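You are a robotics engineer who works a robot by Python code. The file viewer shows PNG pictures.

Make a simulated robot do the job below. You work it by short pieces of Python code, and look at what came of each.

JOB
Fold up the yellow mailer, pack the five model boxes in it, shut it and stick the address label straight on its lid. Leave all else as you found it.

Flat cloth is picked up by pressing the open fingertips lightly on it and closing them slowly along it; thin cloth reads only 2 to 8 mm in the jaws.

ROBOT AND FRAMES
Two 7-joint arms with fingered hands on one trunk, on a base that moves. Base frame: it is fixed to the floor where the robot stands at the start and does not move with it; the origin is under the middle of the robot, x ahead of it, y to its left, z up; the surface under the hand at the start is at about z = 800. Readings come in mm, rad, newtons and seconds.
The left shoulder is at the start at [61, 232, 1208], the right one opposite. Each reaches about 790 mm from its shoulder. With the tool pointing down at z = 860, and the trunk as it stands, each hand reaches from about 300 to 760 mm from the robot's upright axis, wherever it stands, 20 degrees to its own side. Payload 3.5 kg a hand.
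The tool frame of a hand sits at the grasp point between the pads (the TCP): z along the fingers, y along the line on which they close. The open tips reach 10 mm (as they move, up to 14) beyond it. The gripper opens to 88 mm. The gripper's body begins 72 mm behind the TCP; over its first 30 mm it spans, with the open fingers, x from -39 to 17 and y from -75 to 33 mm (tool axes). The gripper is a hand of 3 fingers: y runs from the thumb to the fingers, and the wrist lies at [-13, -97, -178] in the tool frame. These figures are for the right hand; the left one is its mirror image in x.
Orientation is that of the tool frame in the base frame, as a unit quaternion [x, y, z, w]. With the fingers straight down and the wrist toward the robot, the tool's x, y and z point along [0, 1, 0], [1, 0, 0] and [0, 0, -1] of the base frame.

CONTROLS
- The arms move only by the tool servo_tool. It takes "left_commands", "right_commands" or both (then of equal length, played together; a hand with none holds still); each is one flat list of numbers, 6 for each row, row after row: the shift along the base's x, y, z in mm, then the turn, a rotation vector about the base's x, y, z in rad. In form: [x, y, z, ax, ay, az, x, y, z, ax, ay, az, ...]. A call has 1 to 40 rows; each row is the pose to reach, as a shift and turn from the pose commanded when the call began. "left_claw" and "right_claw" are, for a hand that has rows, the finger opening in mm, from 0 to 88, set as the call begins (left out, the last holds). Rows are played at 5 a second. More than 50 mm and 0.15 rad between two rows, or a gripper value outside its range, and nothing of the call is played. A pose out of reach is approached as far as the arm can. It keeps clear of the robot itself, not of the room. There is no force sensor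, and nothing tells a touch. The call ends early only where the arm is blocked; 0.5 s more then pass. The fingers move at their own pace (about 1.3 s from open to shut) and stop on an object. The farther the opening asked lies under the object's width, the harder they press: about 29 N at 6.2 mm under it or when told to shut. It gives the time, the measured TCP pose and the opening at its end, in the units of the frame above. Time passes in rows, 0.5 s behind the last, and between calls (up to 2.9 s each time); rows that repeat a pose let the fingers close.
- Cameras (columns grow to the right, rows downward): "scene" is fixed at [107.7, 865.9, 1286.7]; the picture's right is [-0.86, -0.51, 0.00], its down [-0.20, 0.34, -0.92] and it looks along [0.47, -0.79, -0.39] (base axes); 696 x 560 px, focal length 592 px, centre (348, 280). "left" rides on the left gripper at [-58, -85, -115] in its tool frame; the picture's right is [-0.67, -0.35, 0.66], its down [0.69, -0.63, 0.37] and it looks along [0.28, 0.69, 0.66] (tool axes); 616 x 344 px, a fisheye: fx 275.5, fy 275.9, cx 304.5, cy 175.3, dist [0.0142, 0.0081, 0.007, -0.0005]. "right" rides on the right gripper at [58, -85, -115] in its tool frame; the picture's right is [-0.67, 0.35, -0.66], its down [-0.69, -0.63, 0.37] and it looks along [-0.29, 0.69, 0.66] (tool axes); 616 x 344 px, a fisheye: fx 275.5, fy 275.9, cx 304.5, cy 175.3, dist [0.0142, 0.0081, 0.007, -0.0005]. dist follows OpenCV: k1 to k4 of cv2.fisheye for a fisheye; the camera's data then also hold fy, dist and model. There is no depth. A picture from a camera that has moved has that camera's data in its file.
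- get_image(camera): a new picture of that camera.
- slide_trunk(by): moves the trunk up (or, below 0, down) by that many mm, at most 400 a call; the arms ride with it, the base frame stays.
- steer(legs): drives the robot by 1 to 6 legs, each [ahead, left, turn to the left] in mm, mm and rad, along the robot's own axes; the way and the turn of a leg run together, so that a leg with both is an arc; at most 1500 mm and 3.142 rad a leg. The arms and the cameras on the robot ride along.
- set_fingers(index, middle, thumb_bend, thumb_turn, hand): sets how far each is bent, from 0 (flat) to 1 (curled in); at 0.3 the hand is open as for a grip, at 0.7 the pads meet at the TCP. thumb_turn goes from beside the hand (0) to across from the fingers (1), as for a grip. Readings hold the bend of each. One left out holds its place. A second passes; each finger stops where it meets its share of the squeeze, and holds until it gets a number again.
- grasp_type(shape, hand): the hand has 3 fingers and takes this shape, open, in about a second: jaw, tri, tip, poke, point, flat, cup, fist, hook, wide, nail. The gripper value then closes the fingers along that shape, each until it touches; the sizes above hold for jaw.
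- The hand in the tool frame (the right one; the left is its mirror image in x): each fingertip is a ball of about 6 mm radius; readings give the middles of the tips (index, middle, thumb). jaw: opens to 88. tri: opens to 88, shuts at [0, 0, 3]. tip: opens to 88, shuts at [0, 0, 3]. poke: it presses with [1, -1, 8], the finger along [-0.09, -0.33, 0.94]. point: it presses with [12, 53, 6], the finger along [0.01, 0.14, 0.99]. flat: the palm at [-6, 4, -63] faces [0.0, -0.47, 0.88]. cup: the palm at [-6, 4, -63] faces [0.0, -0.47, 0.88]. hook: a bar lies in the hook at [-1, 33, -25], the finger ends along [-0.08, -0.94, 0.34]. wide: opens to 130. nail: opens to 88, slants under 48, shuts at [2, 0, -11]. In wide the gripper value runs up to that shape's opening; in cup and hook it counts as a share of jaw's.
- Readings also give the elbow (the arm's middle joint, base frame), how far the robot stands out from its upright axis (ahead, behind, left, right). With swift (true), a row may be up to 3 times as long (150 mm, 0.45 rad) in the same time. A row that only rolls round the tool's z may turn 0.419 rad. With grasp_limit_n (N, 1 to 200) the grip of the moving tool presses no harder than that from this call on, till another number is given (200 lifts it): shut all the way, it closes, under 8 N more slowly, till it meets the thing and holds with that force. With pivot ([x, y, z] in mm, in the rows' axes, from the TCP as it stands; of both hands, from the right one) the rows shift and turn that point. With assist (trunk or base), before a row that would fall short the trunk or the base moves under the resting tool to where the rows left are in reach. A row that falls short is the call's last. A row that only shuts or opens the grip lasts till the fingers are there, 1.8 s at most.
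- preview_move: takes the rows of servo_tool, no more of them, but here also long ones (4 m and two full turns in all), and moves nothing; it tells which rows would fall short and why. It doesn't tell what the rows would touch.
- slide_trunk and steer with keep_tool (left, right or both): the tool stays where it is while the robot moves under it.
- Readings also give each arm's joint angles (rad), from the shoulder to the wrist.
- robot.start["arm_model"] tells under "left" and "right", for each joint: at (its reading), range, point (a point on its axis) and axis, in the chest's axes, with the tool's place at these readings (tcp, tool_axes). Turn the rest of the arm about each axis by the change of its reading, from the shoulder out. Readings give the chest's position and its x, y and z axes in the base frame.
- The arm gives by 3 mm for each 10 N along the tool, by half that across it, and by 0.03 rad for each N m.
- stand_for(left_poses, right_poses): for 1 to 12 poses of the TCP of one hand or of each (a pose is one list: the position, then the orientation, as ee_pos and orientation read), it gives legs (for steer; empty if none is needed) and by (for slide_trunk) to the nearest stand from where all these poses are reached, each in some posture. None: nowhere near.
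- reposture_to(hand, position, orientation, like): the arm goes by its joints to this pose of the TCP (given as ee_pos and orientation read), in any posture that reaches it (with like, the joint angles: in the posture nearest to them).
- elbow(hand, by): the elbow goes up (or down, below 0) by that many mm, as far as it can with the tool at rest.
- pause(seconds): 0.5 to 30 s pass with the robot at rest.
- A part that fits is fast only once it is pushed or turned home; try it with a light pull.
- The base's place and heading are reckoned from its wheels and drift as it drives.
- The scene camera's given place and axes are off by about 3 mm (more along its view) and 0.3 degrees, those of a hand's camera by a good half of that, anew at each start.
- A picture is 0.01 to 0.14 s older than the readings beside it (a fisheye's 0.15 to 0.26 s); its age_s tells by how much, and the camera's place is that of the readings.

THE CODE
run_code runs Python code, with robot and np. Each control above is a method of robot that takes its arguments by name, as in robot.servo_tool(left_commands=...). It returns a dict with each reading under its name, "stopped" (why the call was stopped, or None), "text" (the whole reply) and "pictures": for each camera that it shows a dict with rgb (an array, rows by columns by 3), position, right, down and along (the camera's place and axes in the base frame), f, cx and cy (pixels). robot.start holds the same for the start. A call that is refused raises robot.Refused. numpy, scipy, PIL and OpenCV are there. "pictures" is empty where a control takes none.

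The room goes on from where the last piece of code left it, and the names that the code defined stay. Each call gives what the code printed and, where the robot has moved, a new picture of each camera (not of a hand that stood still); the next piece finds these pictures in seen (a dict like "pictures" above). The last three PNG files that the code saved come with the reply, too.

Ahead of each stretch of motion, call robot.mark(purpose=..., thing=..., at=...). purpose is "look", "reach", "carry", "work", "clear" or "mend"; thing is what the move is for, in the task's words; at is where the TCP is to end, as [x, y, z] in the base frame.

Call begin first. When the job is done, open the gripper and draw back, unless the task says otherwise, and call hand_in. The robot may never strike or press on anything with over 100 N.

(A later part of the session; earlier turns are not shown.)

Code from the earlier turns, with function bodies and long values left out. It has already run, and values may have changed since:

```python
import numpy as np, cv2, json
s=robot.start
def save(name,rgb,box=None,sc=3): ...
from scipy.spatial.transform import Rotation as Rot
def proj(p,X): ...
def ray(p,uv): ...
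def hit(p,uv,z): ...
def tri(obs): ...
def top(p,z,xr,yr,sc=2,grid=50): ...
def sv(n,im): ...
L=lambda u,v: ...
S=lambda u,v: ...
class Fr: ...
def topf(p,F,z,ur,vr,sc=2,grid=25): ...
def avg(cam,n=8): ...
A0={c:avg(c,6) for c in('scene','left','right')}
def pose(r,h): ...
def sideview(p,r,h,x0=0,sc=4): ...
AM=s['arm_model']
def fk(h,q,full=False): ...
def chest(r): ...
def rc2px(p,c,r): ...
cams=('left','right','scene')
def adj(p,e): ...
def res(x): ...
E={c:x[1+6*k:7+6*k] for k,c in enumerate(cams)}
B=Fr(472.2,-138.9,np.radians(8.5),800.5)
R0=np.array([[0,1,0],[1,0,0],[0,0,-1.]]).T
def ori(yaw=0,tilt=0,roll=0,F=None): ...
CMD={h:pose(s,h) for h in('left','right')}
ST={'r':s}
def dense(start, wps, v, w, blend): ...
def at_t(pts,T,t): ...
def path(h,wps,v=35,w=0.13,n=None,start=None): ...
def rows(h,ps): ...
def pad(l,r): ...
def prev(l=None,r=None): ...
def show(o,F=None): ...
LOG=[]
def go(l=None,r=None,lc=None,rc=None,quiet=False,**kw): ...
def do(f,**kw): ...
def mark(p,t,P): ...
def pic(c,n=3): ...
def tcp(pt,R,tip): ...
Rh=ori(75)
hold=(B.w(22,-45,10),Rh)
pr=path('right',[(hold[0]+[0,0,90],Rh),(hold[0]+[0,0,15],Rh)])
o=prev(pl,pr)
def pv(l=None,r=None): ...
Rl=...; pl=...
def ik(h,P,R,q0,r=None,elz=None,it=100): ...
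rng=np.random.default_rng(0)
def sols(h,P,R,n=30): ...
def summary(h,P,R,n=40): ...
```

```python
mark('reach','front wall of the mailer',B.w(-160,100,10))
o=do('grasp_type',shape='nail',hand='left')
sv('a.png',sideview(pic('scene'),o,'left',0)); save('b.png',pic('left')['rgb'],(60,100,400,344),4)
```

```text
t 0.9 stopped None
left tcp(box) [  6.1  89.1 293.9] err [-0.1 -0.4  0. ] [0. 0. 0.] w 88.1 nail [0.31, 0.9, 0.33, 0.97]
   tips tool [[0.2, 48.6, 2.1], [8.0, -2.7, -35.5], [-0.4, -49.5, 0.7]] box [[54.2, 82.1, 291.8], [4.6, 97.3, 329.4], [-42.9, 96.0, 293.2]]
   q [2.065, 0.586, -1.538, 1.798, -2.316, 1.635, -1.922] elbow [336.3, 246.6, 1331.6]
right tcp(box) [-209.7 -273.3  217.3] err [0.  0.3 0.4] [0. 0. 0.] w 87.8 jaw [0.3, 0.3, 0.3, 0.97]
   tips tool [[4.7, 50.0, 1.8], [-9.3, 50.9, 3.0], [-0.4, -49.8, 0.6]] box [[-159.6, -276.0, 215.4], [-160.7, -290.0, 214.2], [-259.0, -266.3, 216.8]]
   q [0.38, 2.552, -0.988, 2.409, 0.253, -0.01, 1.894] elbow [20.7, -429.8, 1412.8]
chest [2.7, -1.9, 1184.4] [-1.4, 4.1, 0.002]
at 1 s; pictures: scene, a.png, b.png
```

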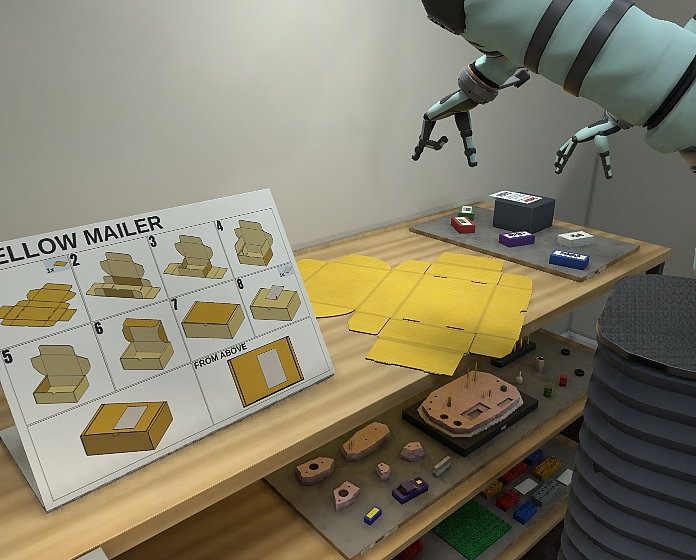

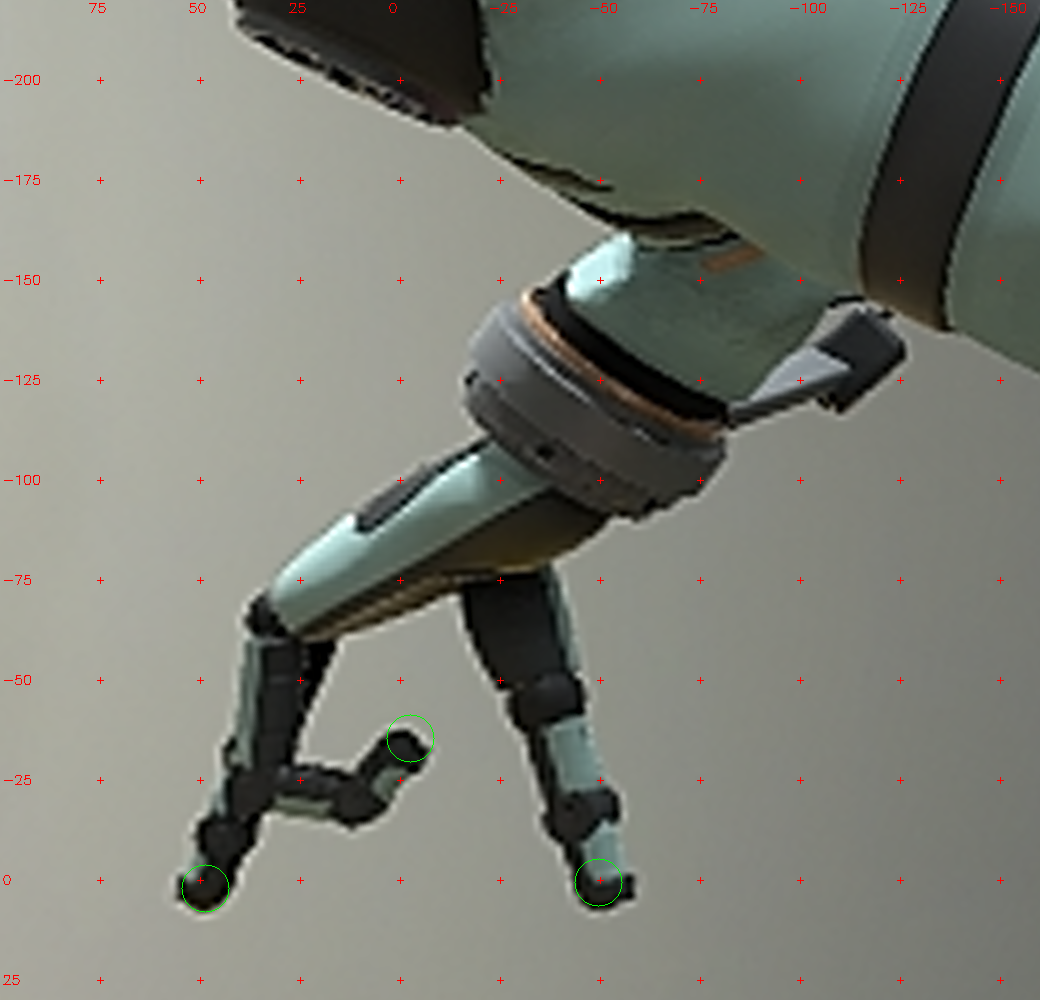

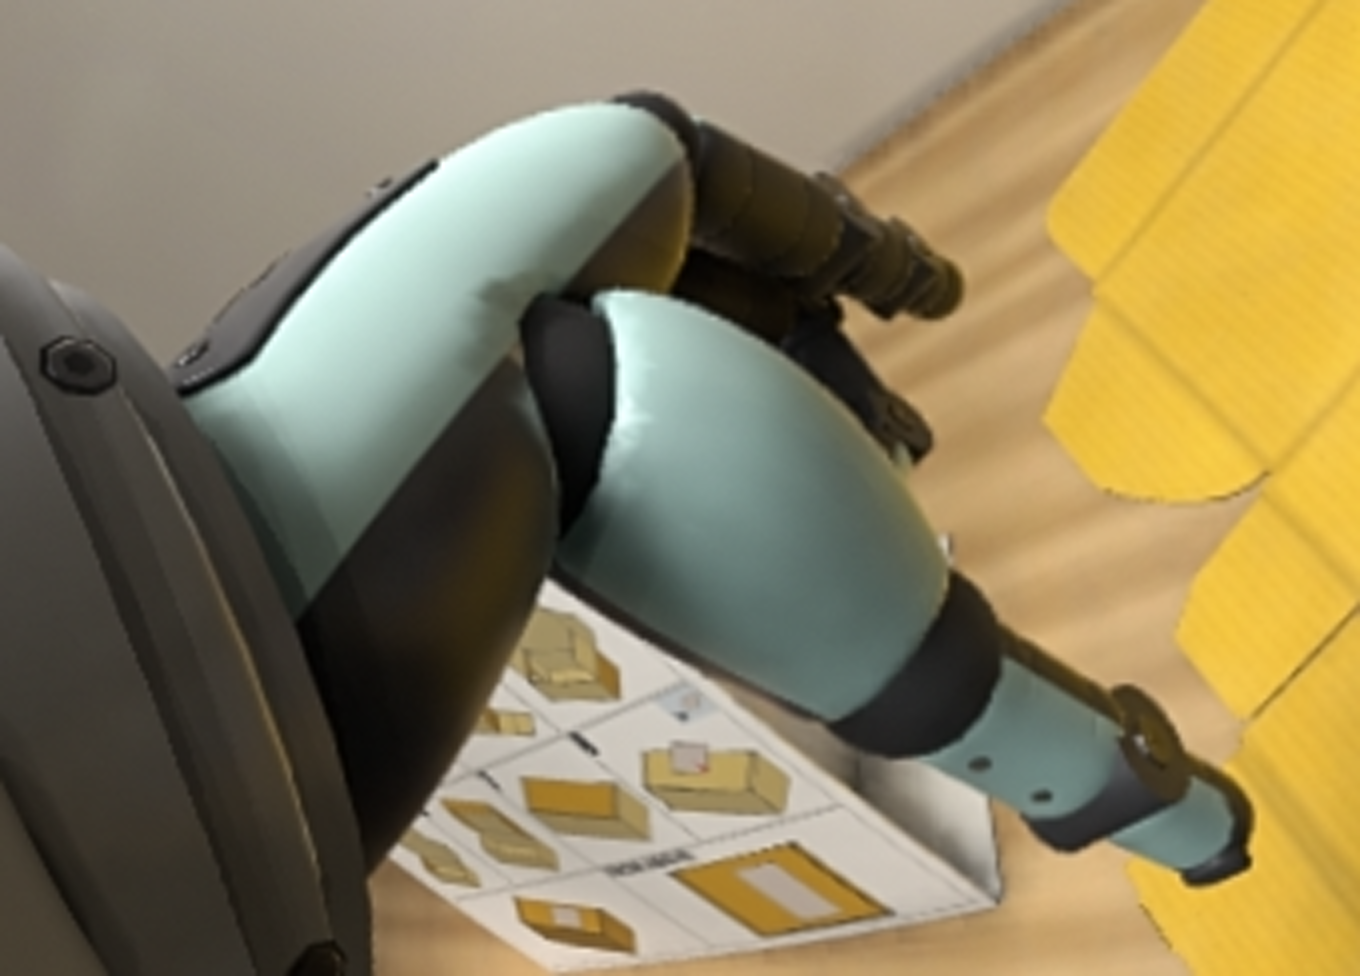

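```python
Sc=adj(A0['scene'],E['scene'])
bl=hit(Sc,(47,512),801); br=hit(Sc,(333,375),801); print('card bottom',bl,br)
ed=(br-bl)/np.linalg.norm(br-bl)
d=ray(Sc,(270,188)); t=((br-Sc['position'])@ed)/(d@ed); ctr=Sc['position']+t*d; print('card top right',ctr)
for uv in[(265,478),(520,338),(670,249)]: print('table edge',hit(Sc,uv,800.5))
for uv in[(597,345),(610,290),(630,278),(690,278),(650,375)]: print('col',hit(Sc,uv,950),hit(Sc,uv,1000))
Ph,Rl=B.w(-135,90,110),ori(-35,8)
qh,ok,pts=ik('left',Ph,Rl,[1.4,0.33,-1.95,2.0,0.2,-1.4,2.2]); print(ok,np.round(qh,2),np.round(pts))
def jpath(h,q1,n=10):
    q0=np.array(ST['r'][h+'_joint angles']); c,Rc=chest(ST['r'])
    for f in np.linspace(0,1,n+1):
        p,rt,pts,ax=fk(h,q0+(q1-q0)*f,True); print(np.round(c+Rc@p),np.round(c+Rc@pts[5]),np.round(c+Rc@pts[3]))
jpath('left',qh)
```

```text
card bottom [641.88274865 604.557429   801.        ] [520.08233317 206.68638566 801.        ]
card top right [ 656.57864077  164.90071853 1066.67969272]
table edge [469.92544335 439.99509538 800.5       ]
table edge [306.07476089 -59.59338456 800.5       ]
table edge [ 116.85511194 -698.80646829  800.5       ]
col [162.44283924 196.313789   950.        ] [ 154.07036547  295.86579916 1000.        ]
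col [174.07427224  17.85909512 950.        ] [ 163.97748416  143.86631354 1000.        ]
col [155.32064556 -44.78025935 950.        ] [ 148.00400907   90.51299762 1000.        ]
col [ 78.41130674 -90.61359561 950.        ] [  82.49617799   51.47427365 1000.        ]
col [102.44751637 236.76740294 950.        ] [ 102.96911384  330.32232354 1000.        ]
True [ 1.43  0.39 -1.59  2.22  1.02 -1.89  2.35] [[  40.  173. 1182.]
 [  61.  235. 1196.]
 [ 149.  247. 1177.]
 [ 355.  246. 1123.]
 [ 328.  157. 1100.]
 [ 223.   -5. 1073.]
 [ 258.  -22. 1034.]]
[ 463.  -48. 1097.] [ 365.  -35. 1274.] [ 335.  244. 1333.]
[ 398. -102. 1058.] [ 359.  -35. 1245.] [ 344.  244. 1313.]
[ 335. -151. 1052.] [ 350.  -33. 1217.] [ 351.  244. 1293.]
[ 294. -189. 1072.] [ 339.  -31. 1191.] [ 356.  244. 1272.]
[ 286. -214. 1096.] [ 326.  -29. 1167.] [ 360.  244. 1251.]
[ 304. -224. 1104.] [ 312.  -26. 1146.] [ 363.  244. 1230.]
[ 331. -218. 1086.] [ 296.  -22. 1126.] [ 364.  244. 1208.]
[ 353. -197. 1047.] [ 279.  -18. 1109.] [ 364.  245. 1187.]
[ 358. -162.  997.] [ 261.  -14. 1095.] [ 362.  245. 1165.]
[ 348. -118.  948.] [ 242.  -10. 1083.] [ 359.  246. 1144.]
[325. -70. 910.] [ 223.   -5. 1073.] [ 355.  246. 1123.]
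at 1 s; pictures: none, as the robot has not moved
```

```python
def quat(R): return [float(x) for x in Rot.from_matrix(R).as_quat()]
Ph,Rl=B.w(-130,90,90),ori(-35,8)
qh,ok,pts=ik('left',Ph,Rl,[1.3,0.4,-1.6,2.1,0.7,-1.7,2.1]); print(ok,np.round(qh,2))
CMD['left']=(Ph,Rl)
o=do('reposture_to',hand='left',position=[float(x) for x in Ph],orientation=quat(Rl),like=[float(x) for x in qh])
for yaw in(-20,-35,-50,-65):
  for tilt in(0,10,20):
    Rl=ori(yaw,tilt)
    pl=path('left',[tcp(B.w(-165,100,0),Rl,(0,-25,-8))])
    print(yaw,tilt,len(pl),pv(pl)[:160])
```

```text
True [ 1.25  0.39 -1.52  2.17  0.92 -1.9   2.22]
t 5.1 stopped None
left tcp(box) [-129.6   89.6   88.9] err [ 0.4 -0.4 -1.1] [ 0.2  0.  -0.1] w 88.1 nail [0.3, 0.93, 0.3, 0.97]
   tips tool [[0.2, 48.6, 2.1], [7.9, -3.7, -39.2], [-0.4, -49.5, 0.7]] box [[-89.9, 61.9, 93.5], [-132.5, 101.2, 127.2], [-169.8, 117.5, 81.4]]
   q [1.196, 0.382, -1.478, 2.182, 0.908, -1.937, 2.166] elbow [327.7, 266.9, 1060.5]
right tcp(box) [-210.1 -273.7  216.8] err [-0.3 -0.1 -0.1] [ 0.1 -0.1 -0. ] w 87.9 jaw [0.3, 0.3, 0.3, 0.97]
   tips tool [[4.7, 50.0, 1.8], [-9.3, 50.9, 3.0], [-0.4, -49.8, 0.6]] box [[-159.9, -276.4, 215.0], [-161.1, -290.4, 213.8], [-259.4, -266.7, 216.2]]
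   q [0.38, 2.548, -0.99, 2.407, 0.251, -0.01, 1.894] elbow [22.1, -430.8, 1417.6]
chest [2.3, -1.7, 1184.5] [-1.4, 4.1, 0.002]
-20 0 3 every row is in reach
-20 10 3 every row is in reach
-20 20 3 every row is in reach
-35 0 3 every row is in reach
-35 10 3 every row is in reach
-35 20 3 every row is in reach
-50 0 3 every row is in reach
-50 10 3 every row is in reach
-50 20 3 every row is in reach
-65 0 5 every row is in reach
-65 10 5 every row is in reach
-65 20 5 every row is in reach
at 5 s; pictures: scene, left
```

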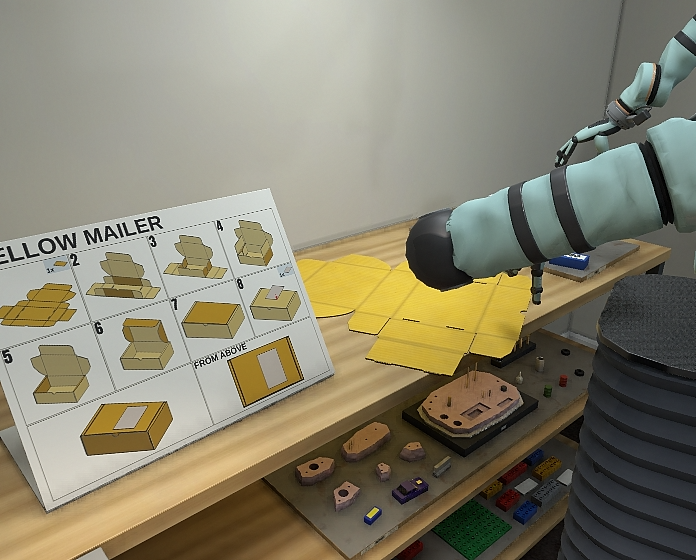

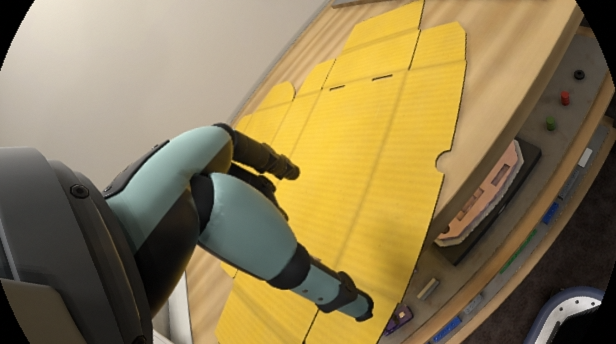

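```python
Rh=ori(75); hold=B.w(22,-45,18)
pr=path('right',[(hold+[-15,-25,80],Rh,40),(hold,Rh,25)])
Rl=ori(-25,20)
pl=path('left',[tcp(B.w(-172,100,25),Rl,(0,-26,-8))],n=len(pr))
print(pv(pl,pr))
mark('reach','mailer base and front wall',hold)
o=go(pl,pr,lc=40,rc=70)
save('a.png',pic('left')['rgb'],(150,80,470,344),4); sv('b.png',topf(pic('right'),B,2,(-180,200),(-250,250),2.4))
```

```text
every row is in reach
t 9.7 stopped None
left tcp(box) [-147.6   88.    27.3] err [-0.2 -0.5  0.9] [0.1 0.2 0.2] w 40.6 nail [0.59, 0.93, 0.39, 1.0]
   tips tool [[-1.0, 26.2, -11.0], [7.9, -3.7, -39.2], [-0.1, -26.8, -11.2]] box [[-129.0, 78.3, 46.5], [-159.5, 102.2, 62.9], [-174.0, 100.0, 28.8]]
   q [0.976, 0.239, -1.677, 2.03, 0.538, -2.147, 2.442] elbow [285.7, 242.3, 991.5]
right tcp(box) [ 23.1 -43.8  16.6] err [ 1.1  1.2 -1.4] [0.1 0.1 0.2] w 67.9 jaw [0.38, 0.38, 0.4, 0.99]
   tips tool [[4.9, 41.1, 2.5], [-9.4, 40.4, 3.4], [-0.4, -40.9, 1.8]] box [[28.8, -2.8, 14.2], [42.5, -7.1, 13.3], [13.0, -83.4, 14.7]]
   q [0.871, 0.864, -0.929, 1.41, 2.023, -1.182, -0.707] elbow [259.7, -418.5, 1058.4]
chest [2.6, -0.8, 1184.6] [-1.4, 4.1, 0.002]
at 10 s; pictures: scene, right, left, a.png, b.png
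```

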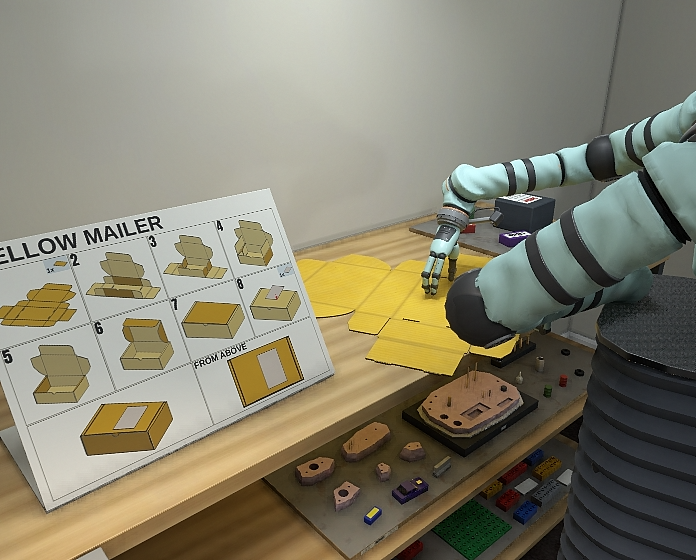

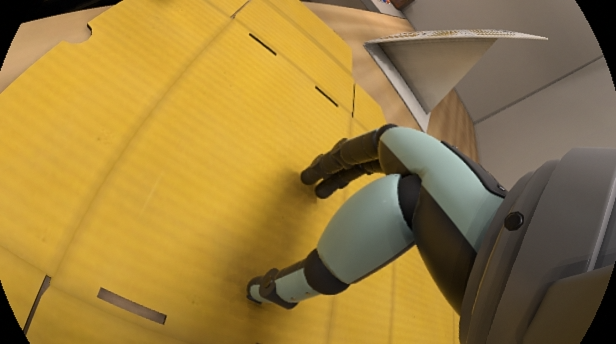

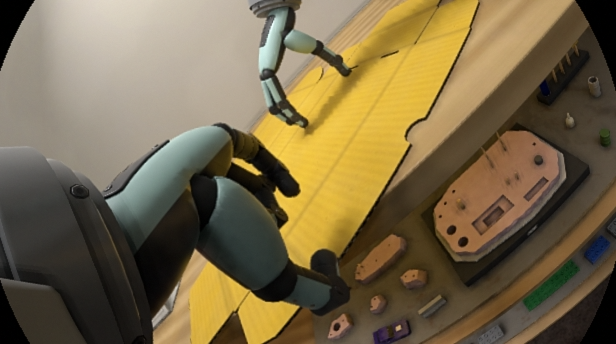

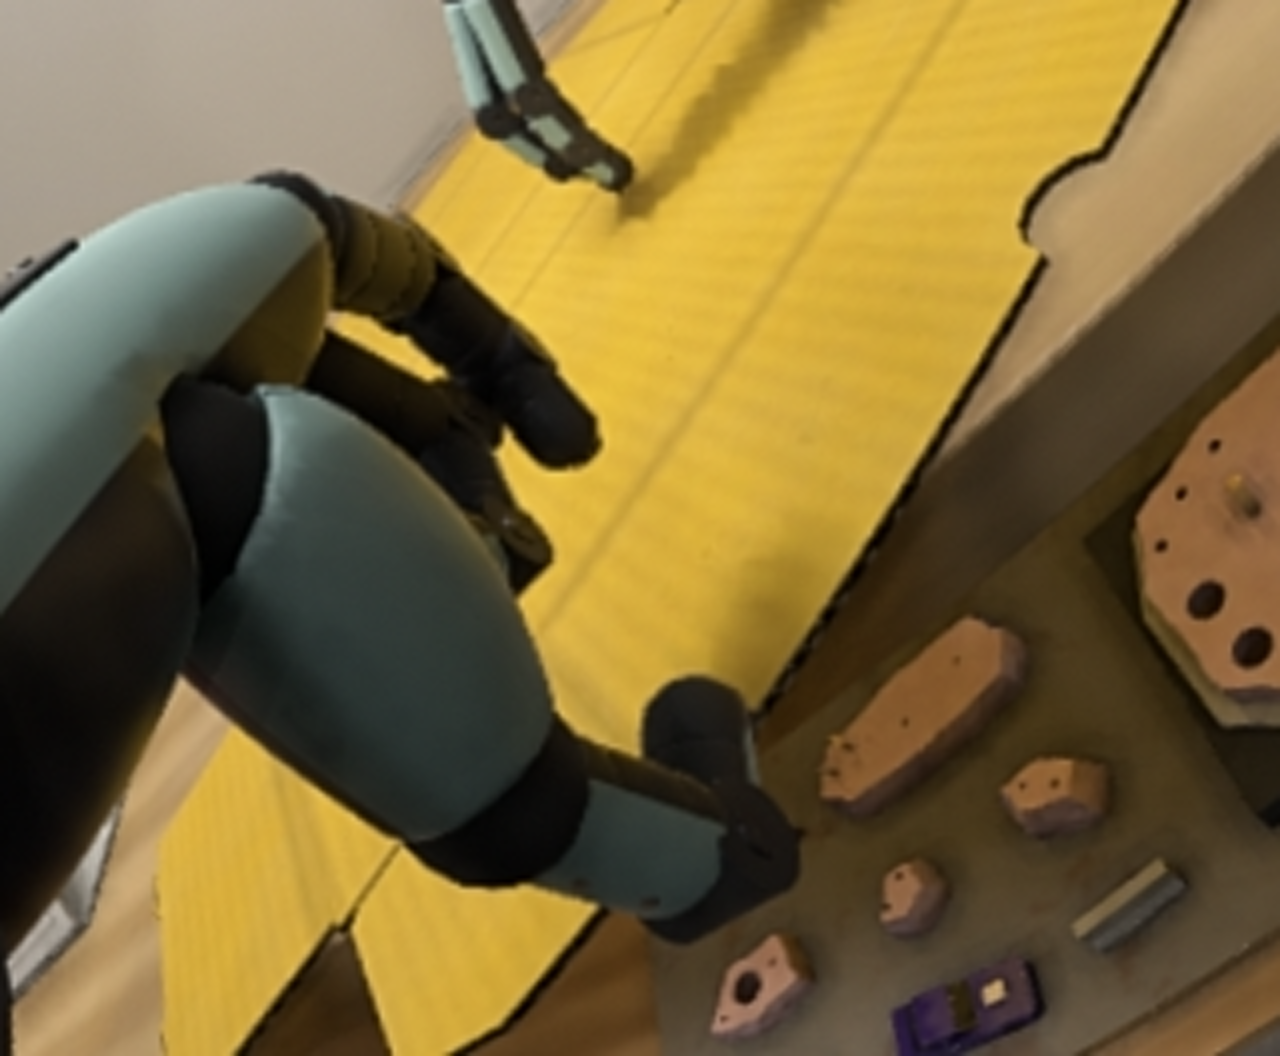

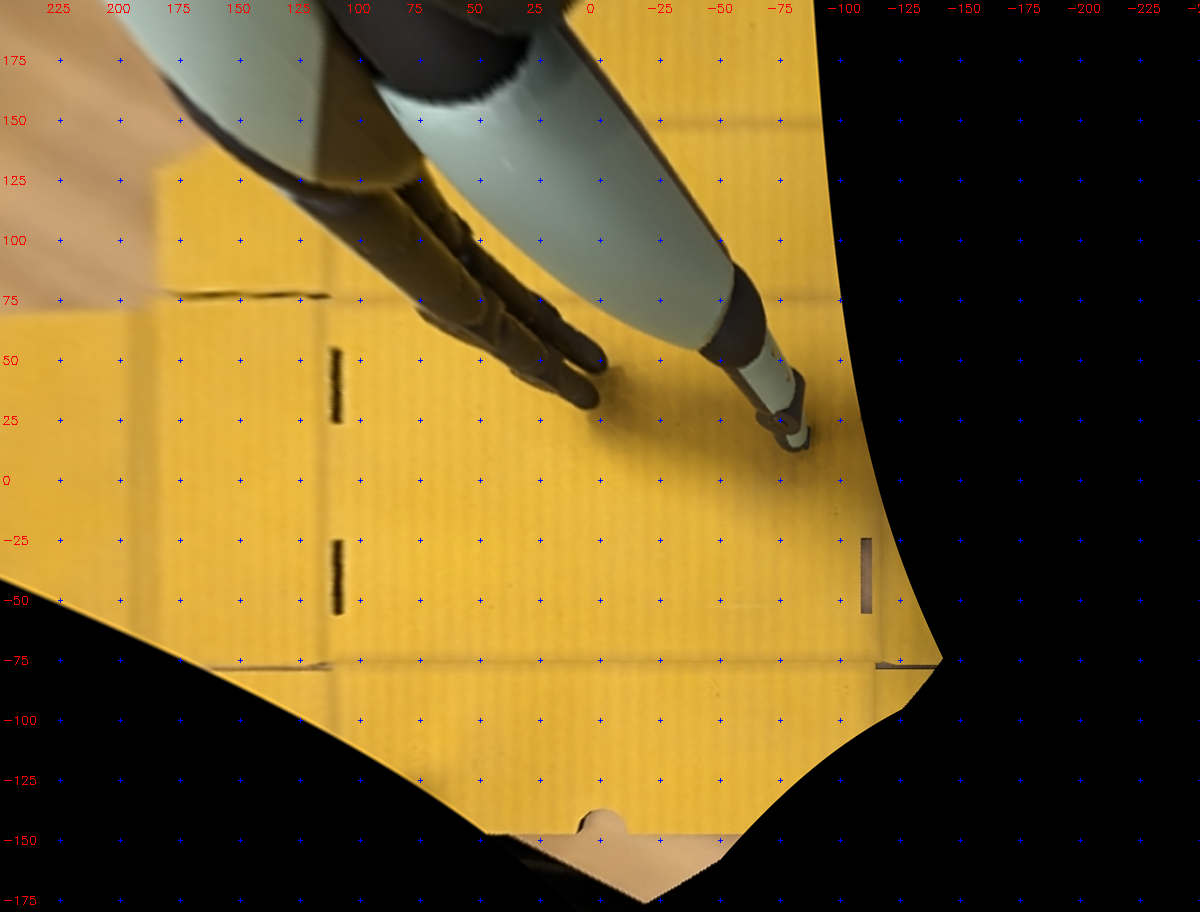

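```python
TH=np.array([-0.1,-26.8,-11.2])
Rl=ori(-25,25)
pl=path('left',[tcp(B.w(-167,100,-3),Rl,TH)+(20,),tcp(B.w(-160,100,-7),Rl,TH)+(10,),tcp(B.w(-144,100,-7),Rl,TH)+(10,)])
pr=path('right',[(B.w(22,-45,7.5),Rh)],v=4)
print(pv(pl,pr))
mark('reach','front wall of the mailer',pl[-1][0])
o=go(pl,pr)
save('a.png',pic('left')['rgb'],(150,80,470,344),4)
```

```text
every row is in reach
t 11.0 stopped None
left tcp(box) [-118.5   87.7   -4.8] err [-0.9 -0.1  1. ] [ 0.2  0.2 -0.1] w 40.6 nail [0.59, 0.93, 0.39, 1.0]
   tips tool [[-1.0, 26.2, -11.0], [7.9, -3.7, -39.2], [-0.1, -26.8, -11.2]] box [[-101.6, 78.6, 16.2], [-133.1, 103.2, 29.3], [-144.9, 99.9, -5.8]]
   q [1.035, 0.255, -1.792, 1.897, 0.382, -1.979, 2.501] elbow [291.4, 243.3, 1001.1]
right tcp(box) [ 23.8 -44.   12.3] err [1.8 1.  4.8] [ 0.4 -0.4  0.1] w 67.4 jaw [0.38, 0.38, 0.4, 0.98]
   tips tool [[4.9, 41.1, 2.5], [-9.4, 40.4, 3.4], [-0.3, -41.6, 1.7]] box [[29.6, -3.0, 10.1], [43.3, -7.4, 9.3], [13.3, -84.3, 10.3]]
   q [0.859, 0.853, -0.922, 1.393, 2.021, -1.171, -0.735] elbow [257.2, -413.6, 1055.3]
chest [2.3, -0.5, 1185.1] [-1.4, 4.1, 0.002]
at 11 s; pictures: scene, right, left, a.png
```

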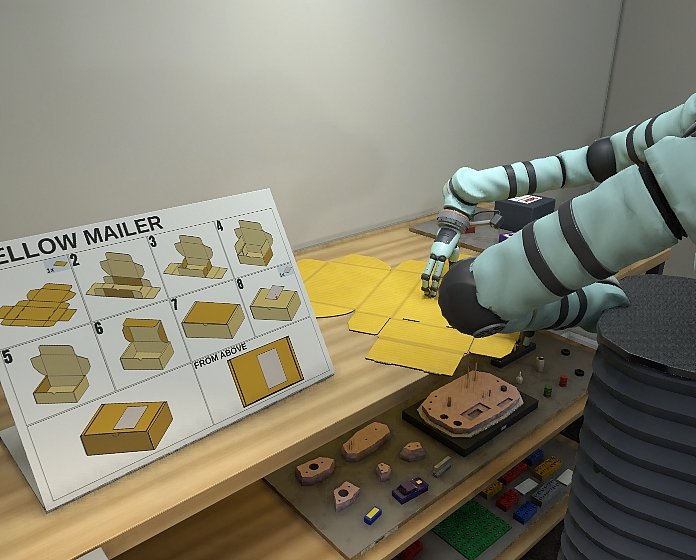

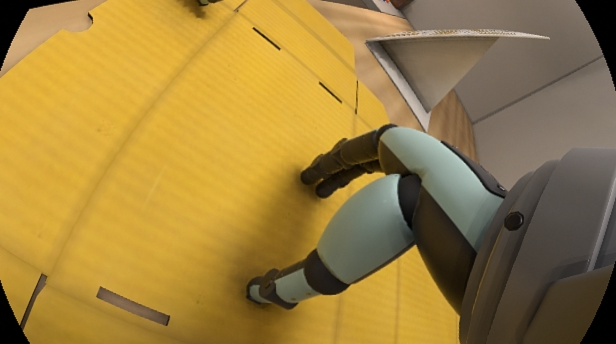

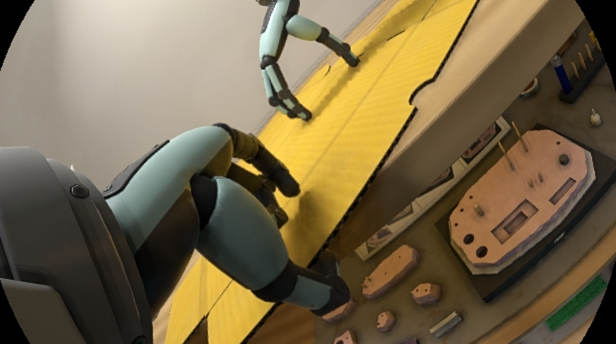

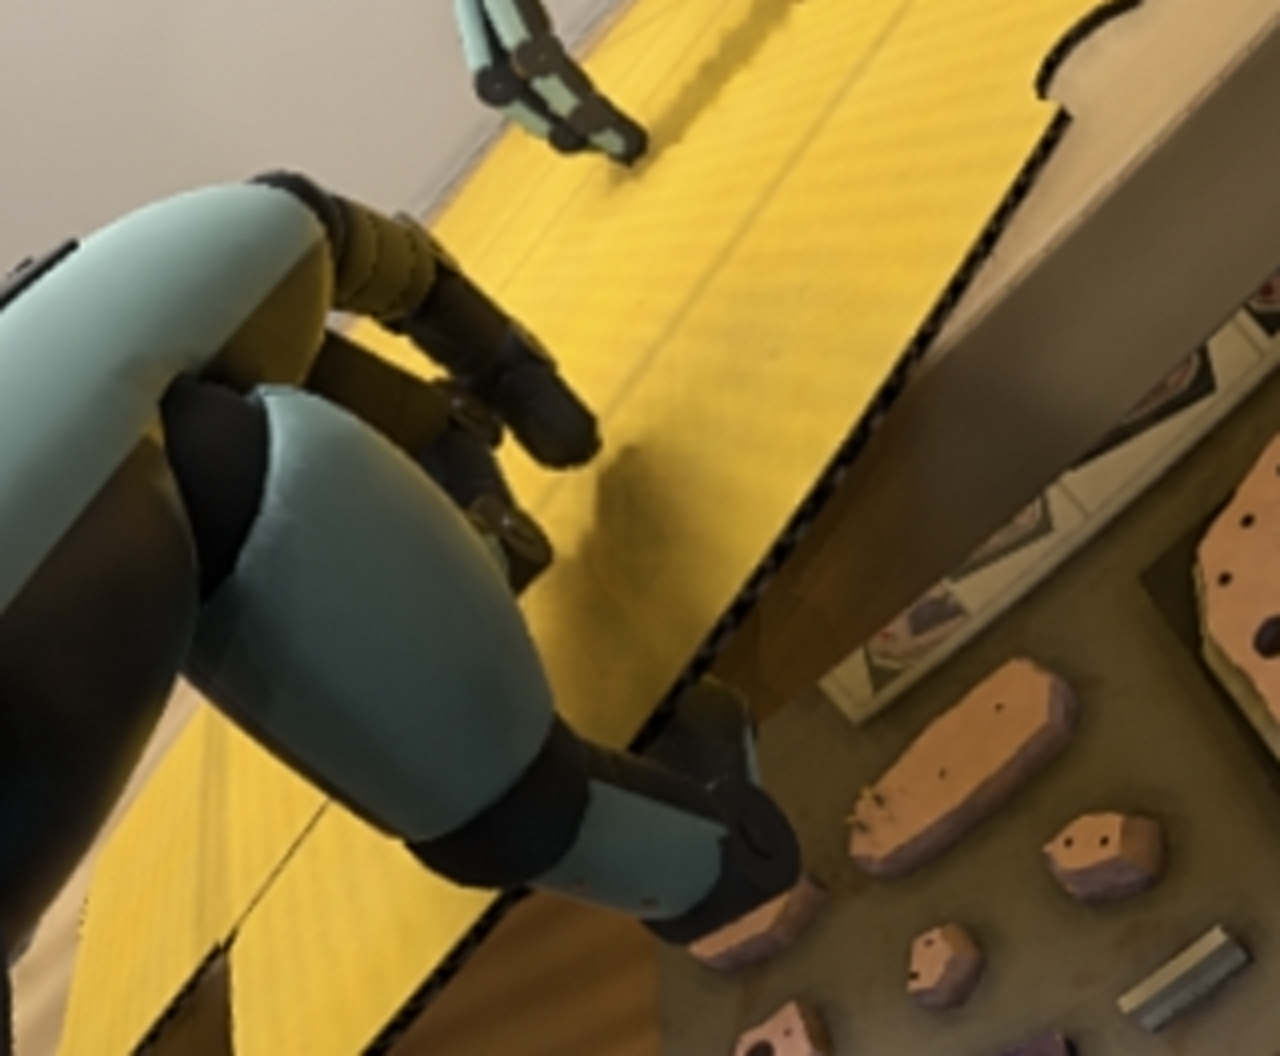

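```python
def arc_front(ph,r,v,off=7.3):
    a=np.radians(ph); return B.w(-76.5-r*np.cos(a)-off*np.sin(a),v,2+r*np.sin(a)-off*np.cos(a))
phs=list(range(4,119,6))
pl=[tcp(arc_front(p,65-5*np.radians(p),100),ori(-25,25-10*p/118),TH) for p in phs]
print(pv(pl))
mark('work','front wall of the mailer',pl[-1][0])
o=go(pl)
def blank_model(ang):
    # ang: dict of fold angles in degrees; returns outlines in the box frame
    g=lambda k:np.radians(ang.get(k,0)); out={}
    def T(o,ax,a):
        M=np.eye(4); R=Rot.from_rotvec(np.array(ax,float)*a).as_matrix(); o=np.array(o,float); M[:3,:3]=R; M[:3,3]=o-R@o; return M
    def add(n,M,pts): out[n]=np.array([(M@np.r_[p[0],p[1],2,1])[:3] for p in pts])
    I=np.eye(4); add('base',I,[(-77,-117),(-77,117),(77,117),(77,-117)])
    Mf=T((-77,0,2),(0,1,0),g('f')); add('f',Mf,[(-77,-115.5),(-149.5,-115.5),(-149.5,115.5),(-77,115.5)])
    Mb=T((77,0,2),(0,-1,0),g('b')); add('b',Mb,[(77,-115.5),(149.5,-115.5),(149.5,115.5),(77,115.5)])
    Ml=Mb@T((149.5,0,2),(0,-1,0),g('lid')); add('lid',Ml,[(149.5,-106.5),(298,-106.5),(298,106.5),(149.5,106.5)])
    Mt=Ml@T((298,0,2),(0,-1,0),g('t')); add('t',Mt,[(298,-102),(350,-101),(361,-96),(365,-85),(365,85),(361,96),(350,101),(298,102)])
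    for sn,sg in(('L',1),('R',-1)):
        for k,M,su in(('ef',Mf,-1),('eb',Mb,1)):
            add(k+sn,M@T((0,115.5*sg,2),(sg,0,0),g(k+sn)),[(su*a,sg*b) for a,b in[(79.5,115.5),(79.5,184),(83,187),(131,187),(143,164),(146,115.5)]])
        add('w'+sn,Ml@T((0,106.5*sg,2),(sg,0,0),g('w'+sn)),[(a,sg*b) for a,b in[(151,106.5),(156,125),(175,148),(213,169),(270.5,169),(292,106.5)]])
        Ms=T((0,117.5*sg,2),(sg,0,0),g('s'+sn)); add('s'+sn,Ms,[(a,sg*b) for a,b in[(-77,117.5),(-77,191),(77,191),(77,117.5)]])
        Mp=Ms@T((0,191*sg,2),(sg,0,0),g('p'+sn)); add('p'+sn,Mp,[(a,sg*b) for a,b in[(-74,191),(-74,198),(74,198),(74,191)]])
        Mi=Mp@T((0,198*sg,2),(sg,0,0),g('i'+sn)); add('i'+sn,Mi,[(a,sg*b) for a,b in[(-74,198),(-71,268.5),(71,268.5),(74,198)]])
    return out
def overlay(p,ang,box=None,sc=2.3,F=None,only=None):
    F=F or B; box=box or (0,0,p['rgb'].shape[1],p['rgb'].shape[0])
    im=cv2.resize(np.ascontiguousarray(p['rgb'][box[1]:box[3],box[0]:box[2]]),None,fx=sc,fy=sc,interpolation=cv2.INTER_CUBIC)
    for n,pts in blank_model(ang).items():
        if only and n not in only: continue
        for a,b in zip(pts,np.roll(pts,-1,0)):
            X=F.w(a+np.linspace(0,1,max(int(np.linalg.norm(b-a)/3),2))[:,None]*(b-a)); uv=(proj(p,X)-box[:2]+.5)*sc-.5
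            for q,x in zip(uv,X):
                if (x-p['position'])@p['along']>5 and abs(q).max()<5000: cv2.circle(im,(int(round(q[0])),int(round(q[1]))),1,(255,0,0),-1)
    return im
sv('a.png',overlay(pic('right'),{'f':118})); sv('b.png',overlay(pic('left'),{'f':118}))
```

```text
every row is in reach
t 15.5 stopped None
left tcp(box) [-32.9  89.6  51.1] err [-1.8  1.6  1.3] [ 0.2 -0.2  0. ] w 41.5 nail [0.59, 0.93, 0.39, 1.0]
   tips tool [[-1.0, 26.2, -11.0], [7.9, -3.7, -39.2], [-4.4, -26.7, -11.9]] box [[-13.0, 79.1, 68.5], [-42.1, 102.4, 88.0], [-61.0, 97.7, 55.6]]
   q [1.262, 0.415, -1.6, 1.908, 0.674, -1.682, 2.241] elbow [338.7, 265.0, 1081.2]
right tcp(box) [ 24.2 -44.1  12.4] err [2.2 0.9 4.9] [ 0.2 -0.4 -0. ] w 67.1 jaw [0.39, 0.39, 0.39, 0.99]
   tips tool [[5.4, 39.4, 3.0], [-10.5, 41.3, 2.0], [-0.8, -40.2, 1.4]] box [[29.2, -4.6, 9.5], [45.0, -6.9, 10.6], [14.5, -83.1, 10.8]]
   q [0.862, 0.852, -0.925, 1.393, 2.016, -1.171, -0.73] elbow [257.7, -418.3, 1050.3]
chest [2.2, -0.2, 1185.3] [-1.4, 4.1, 0.002]
at 15 s; pictures: scene, left, a.png, b.png
```

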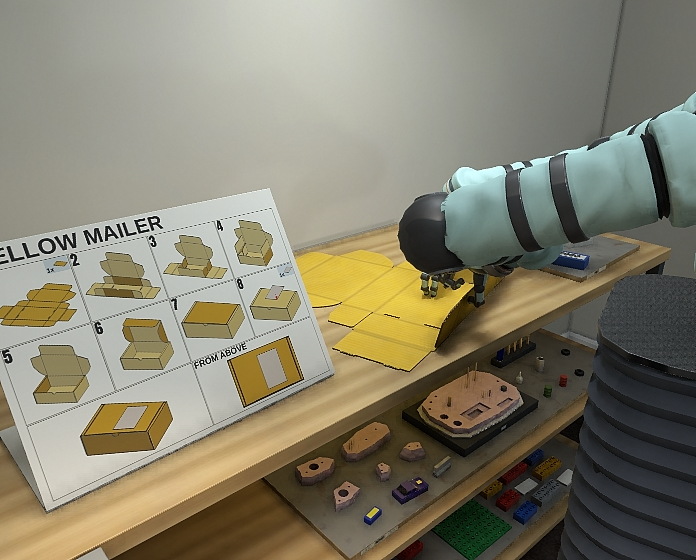

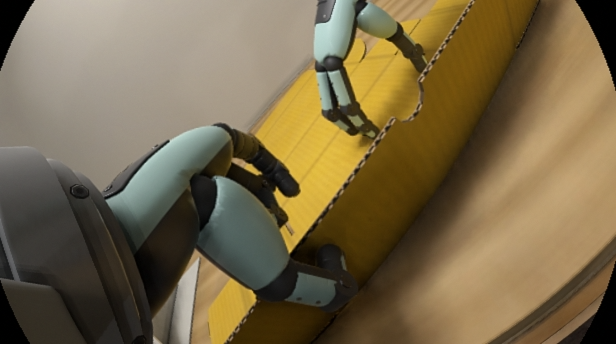

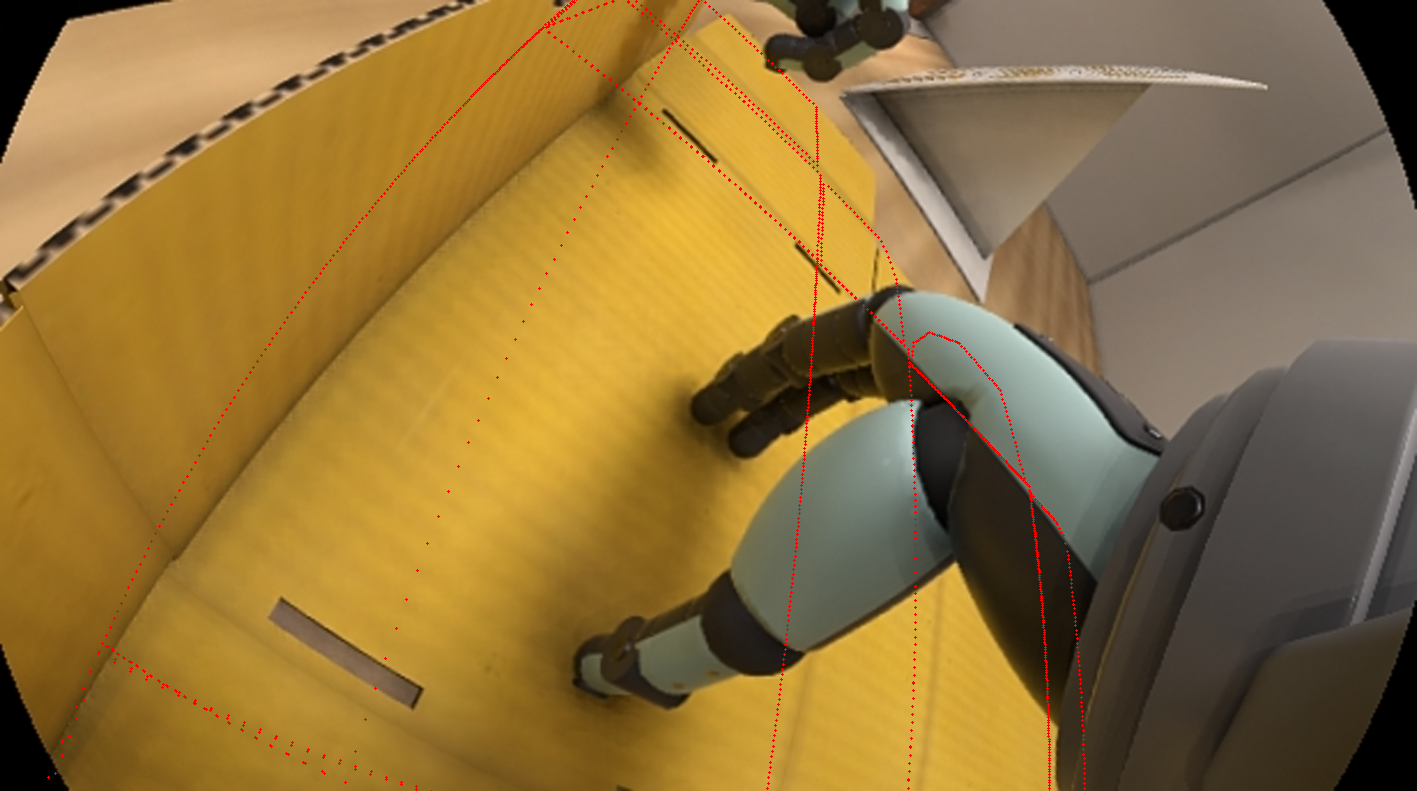

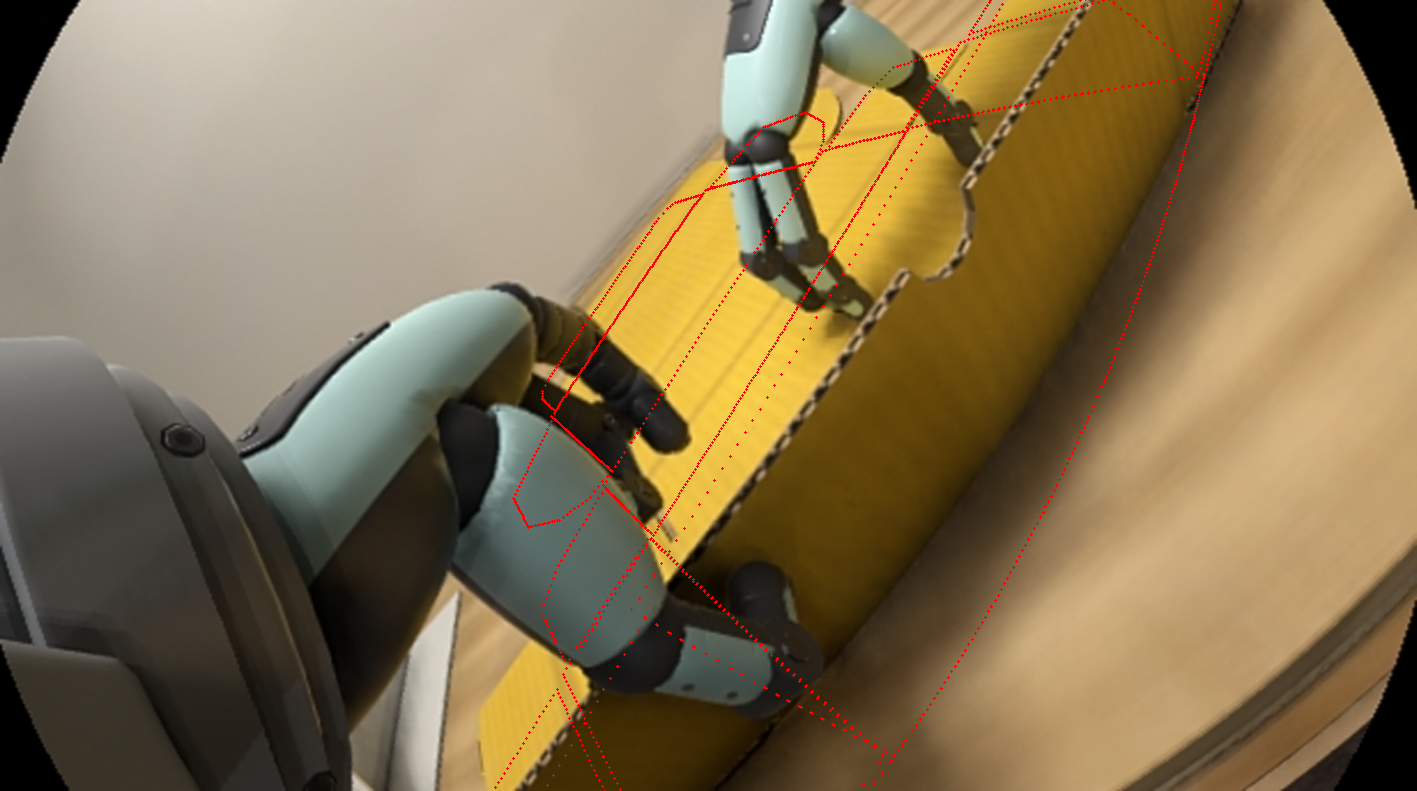

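```python
Q={c:pic(c) for c in cams}
sv('a.png',topf(Q['right'],B,3,(-120,200),(-180,300),2.8)); sv('b.png',topf(Q['scene'],B,3,(-150,400),(-300,320),2.2))
save('c.png',Q['scene']['rgb'],(290,220,540,390),6)
```

```text
at 15 s; pictures: a.png, b.png, c.png
```

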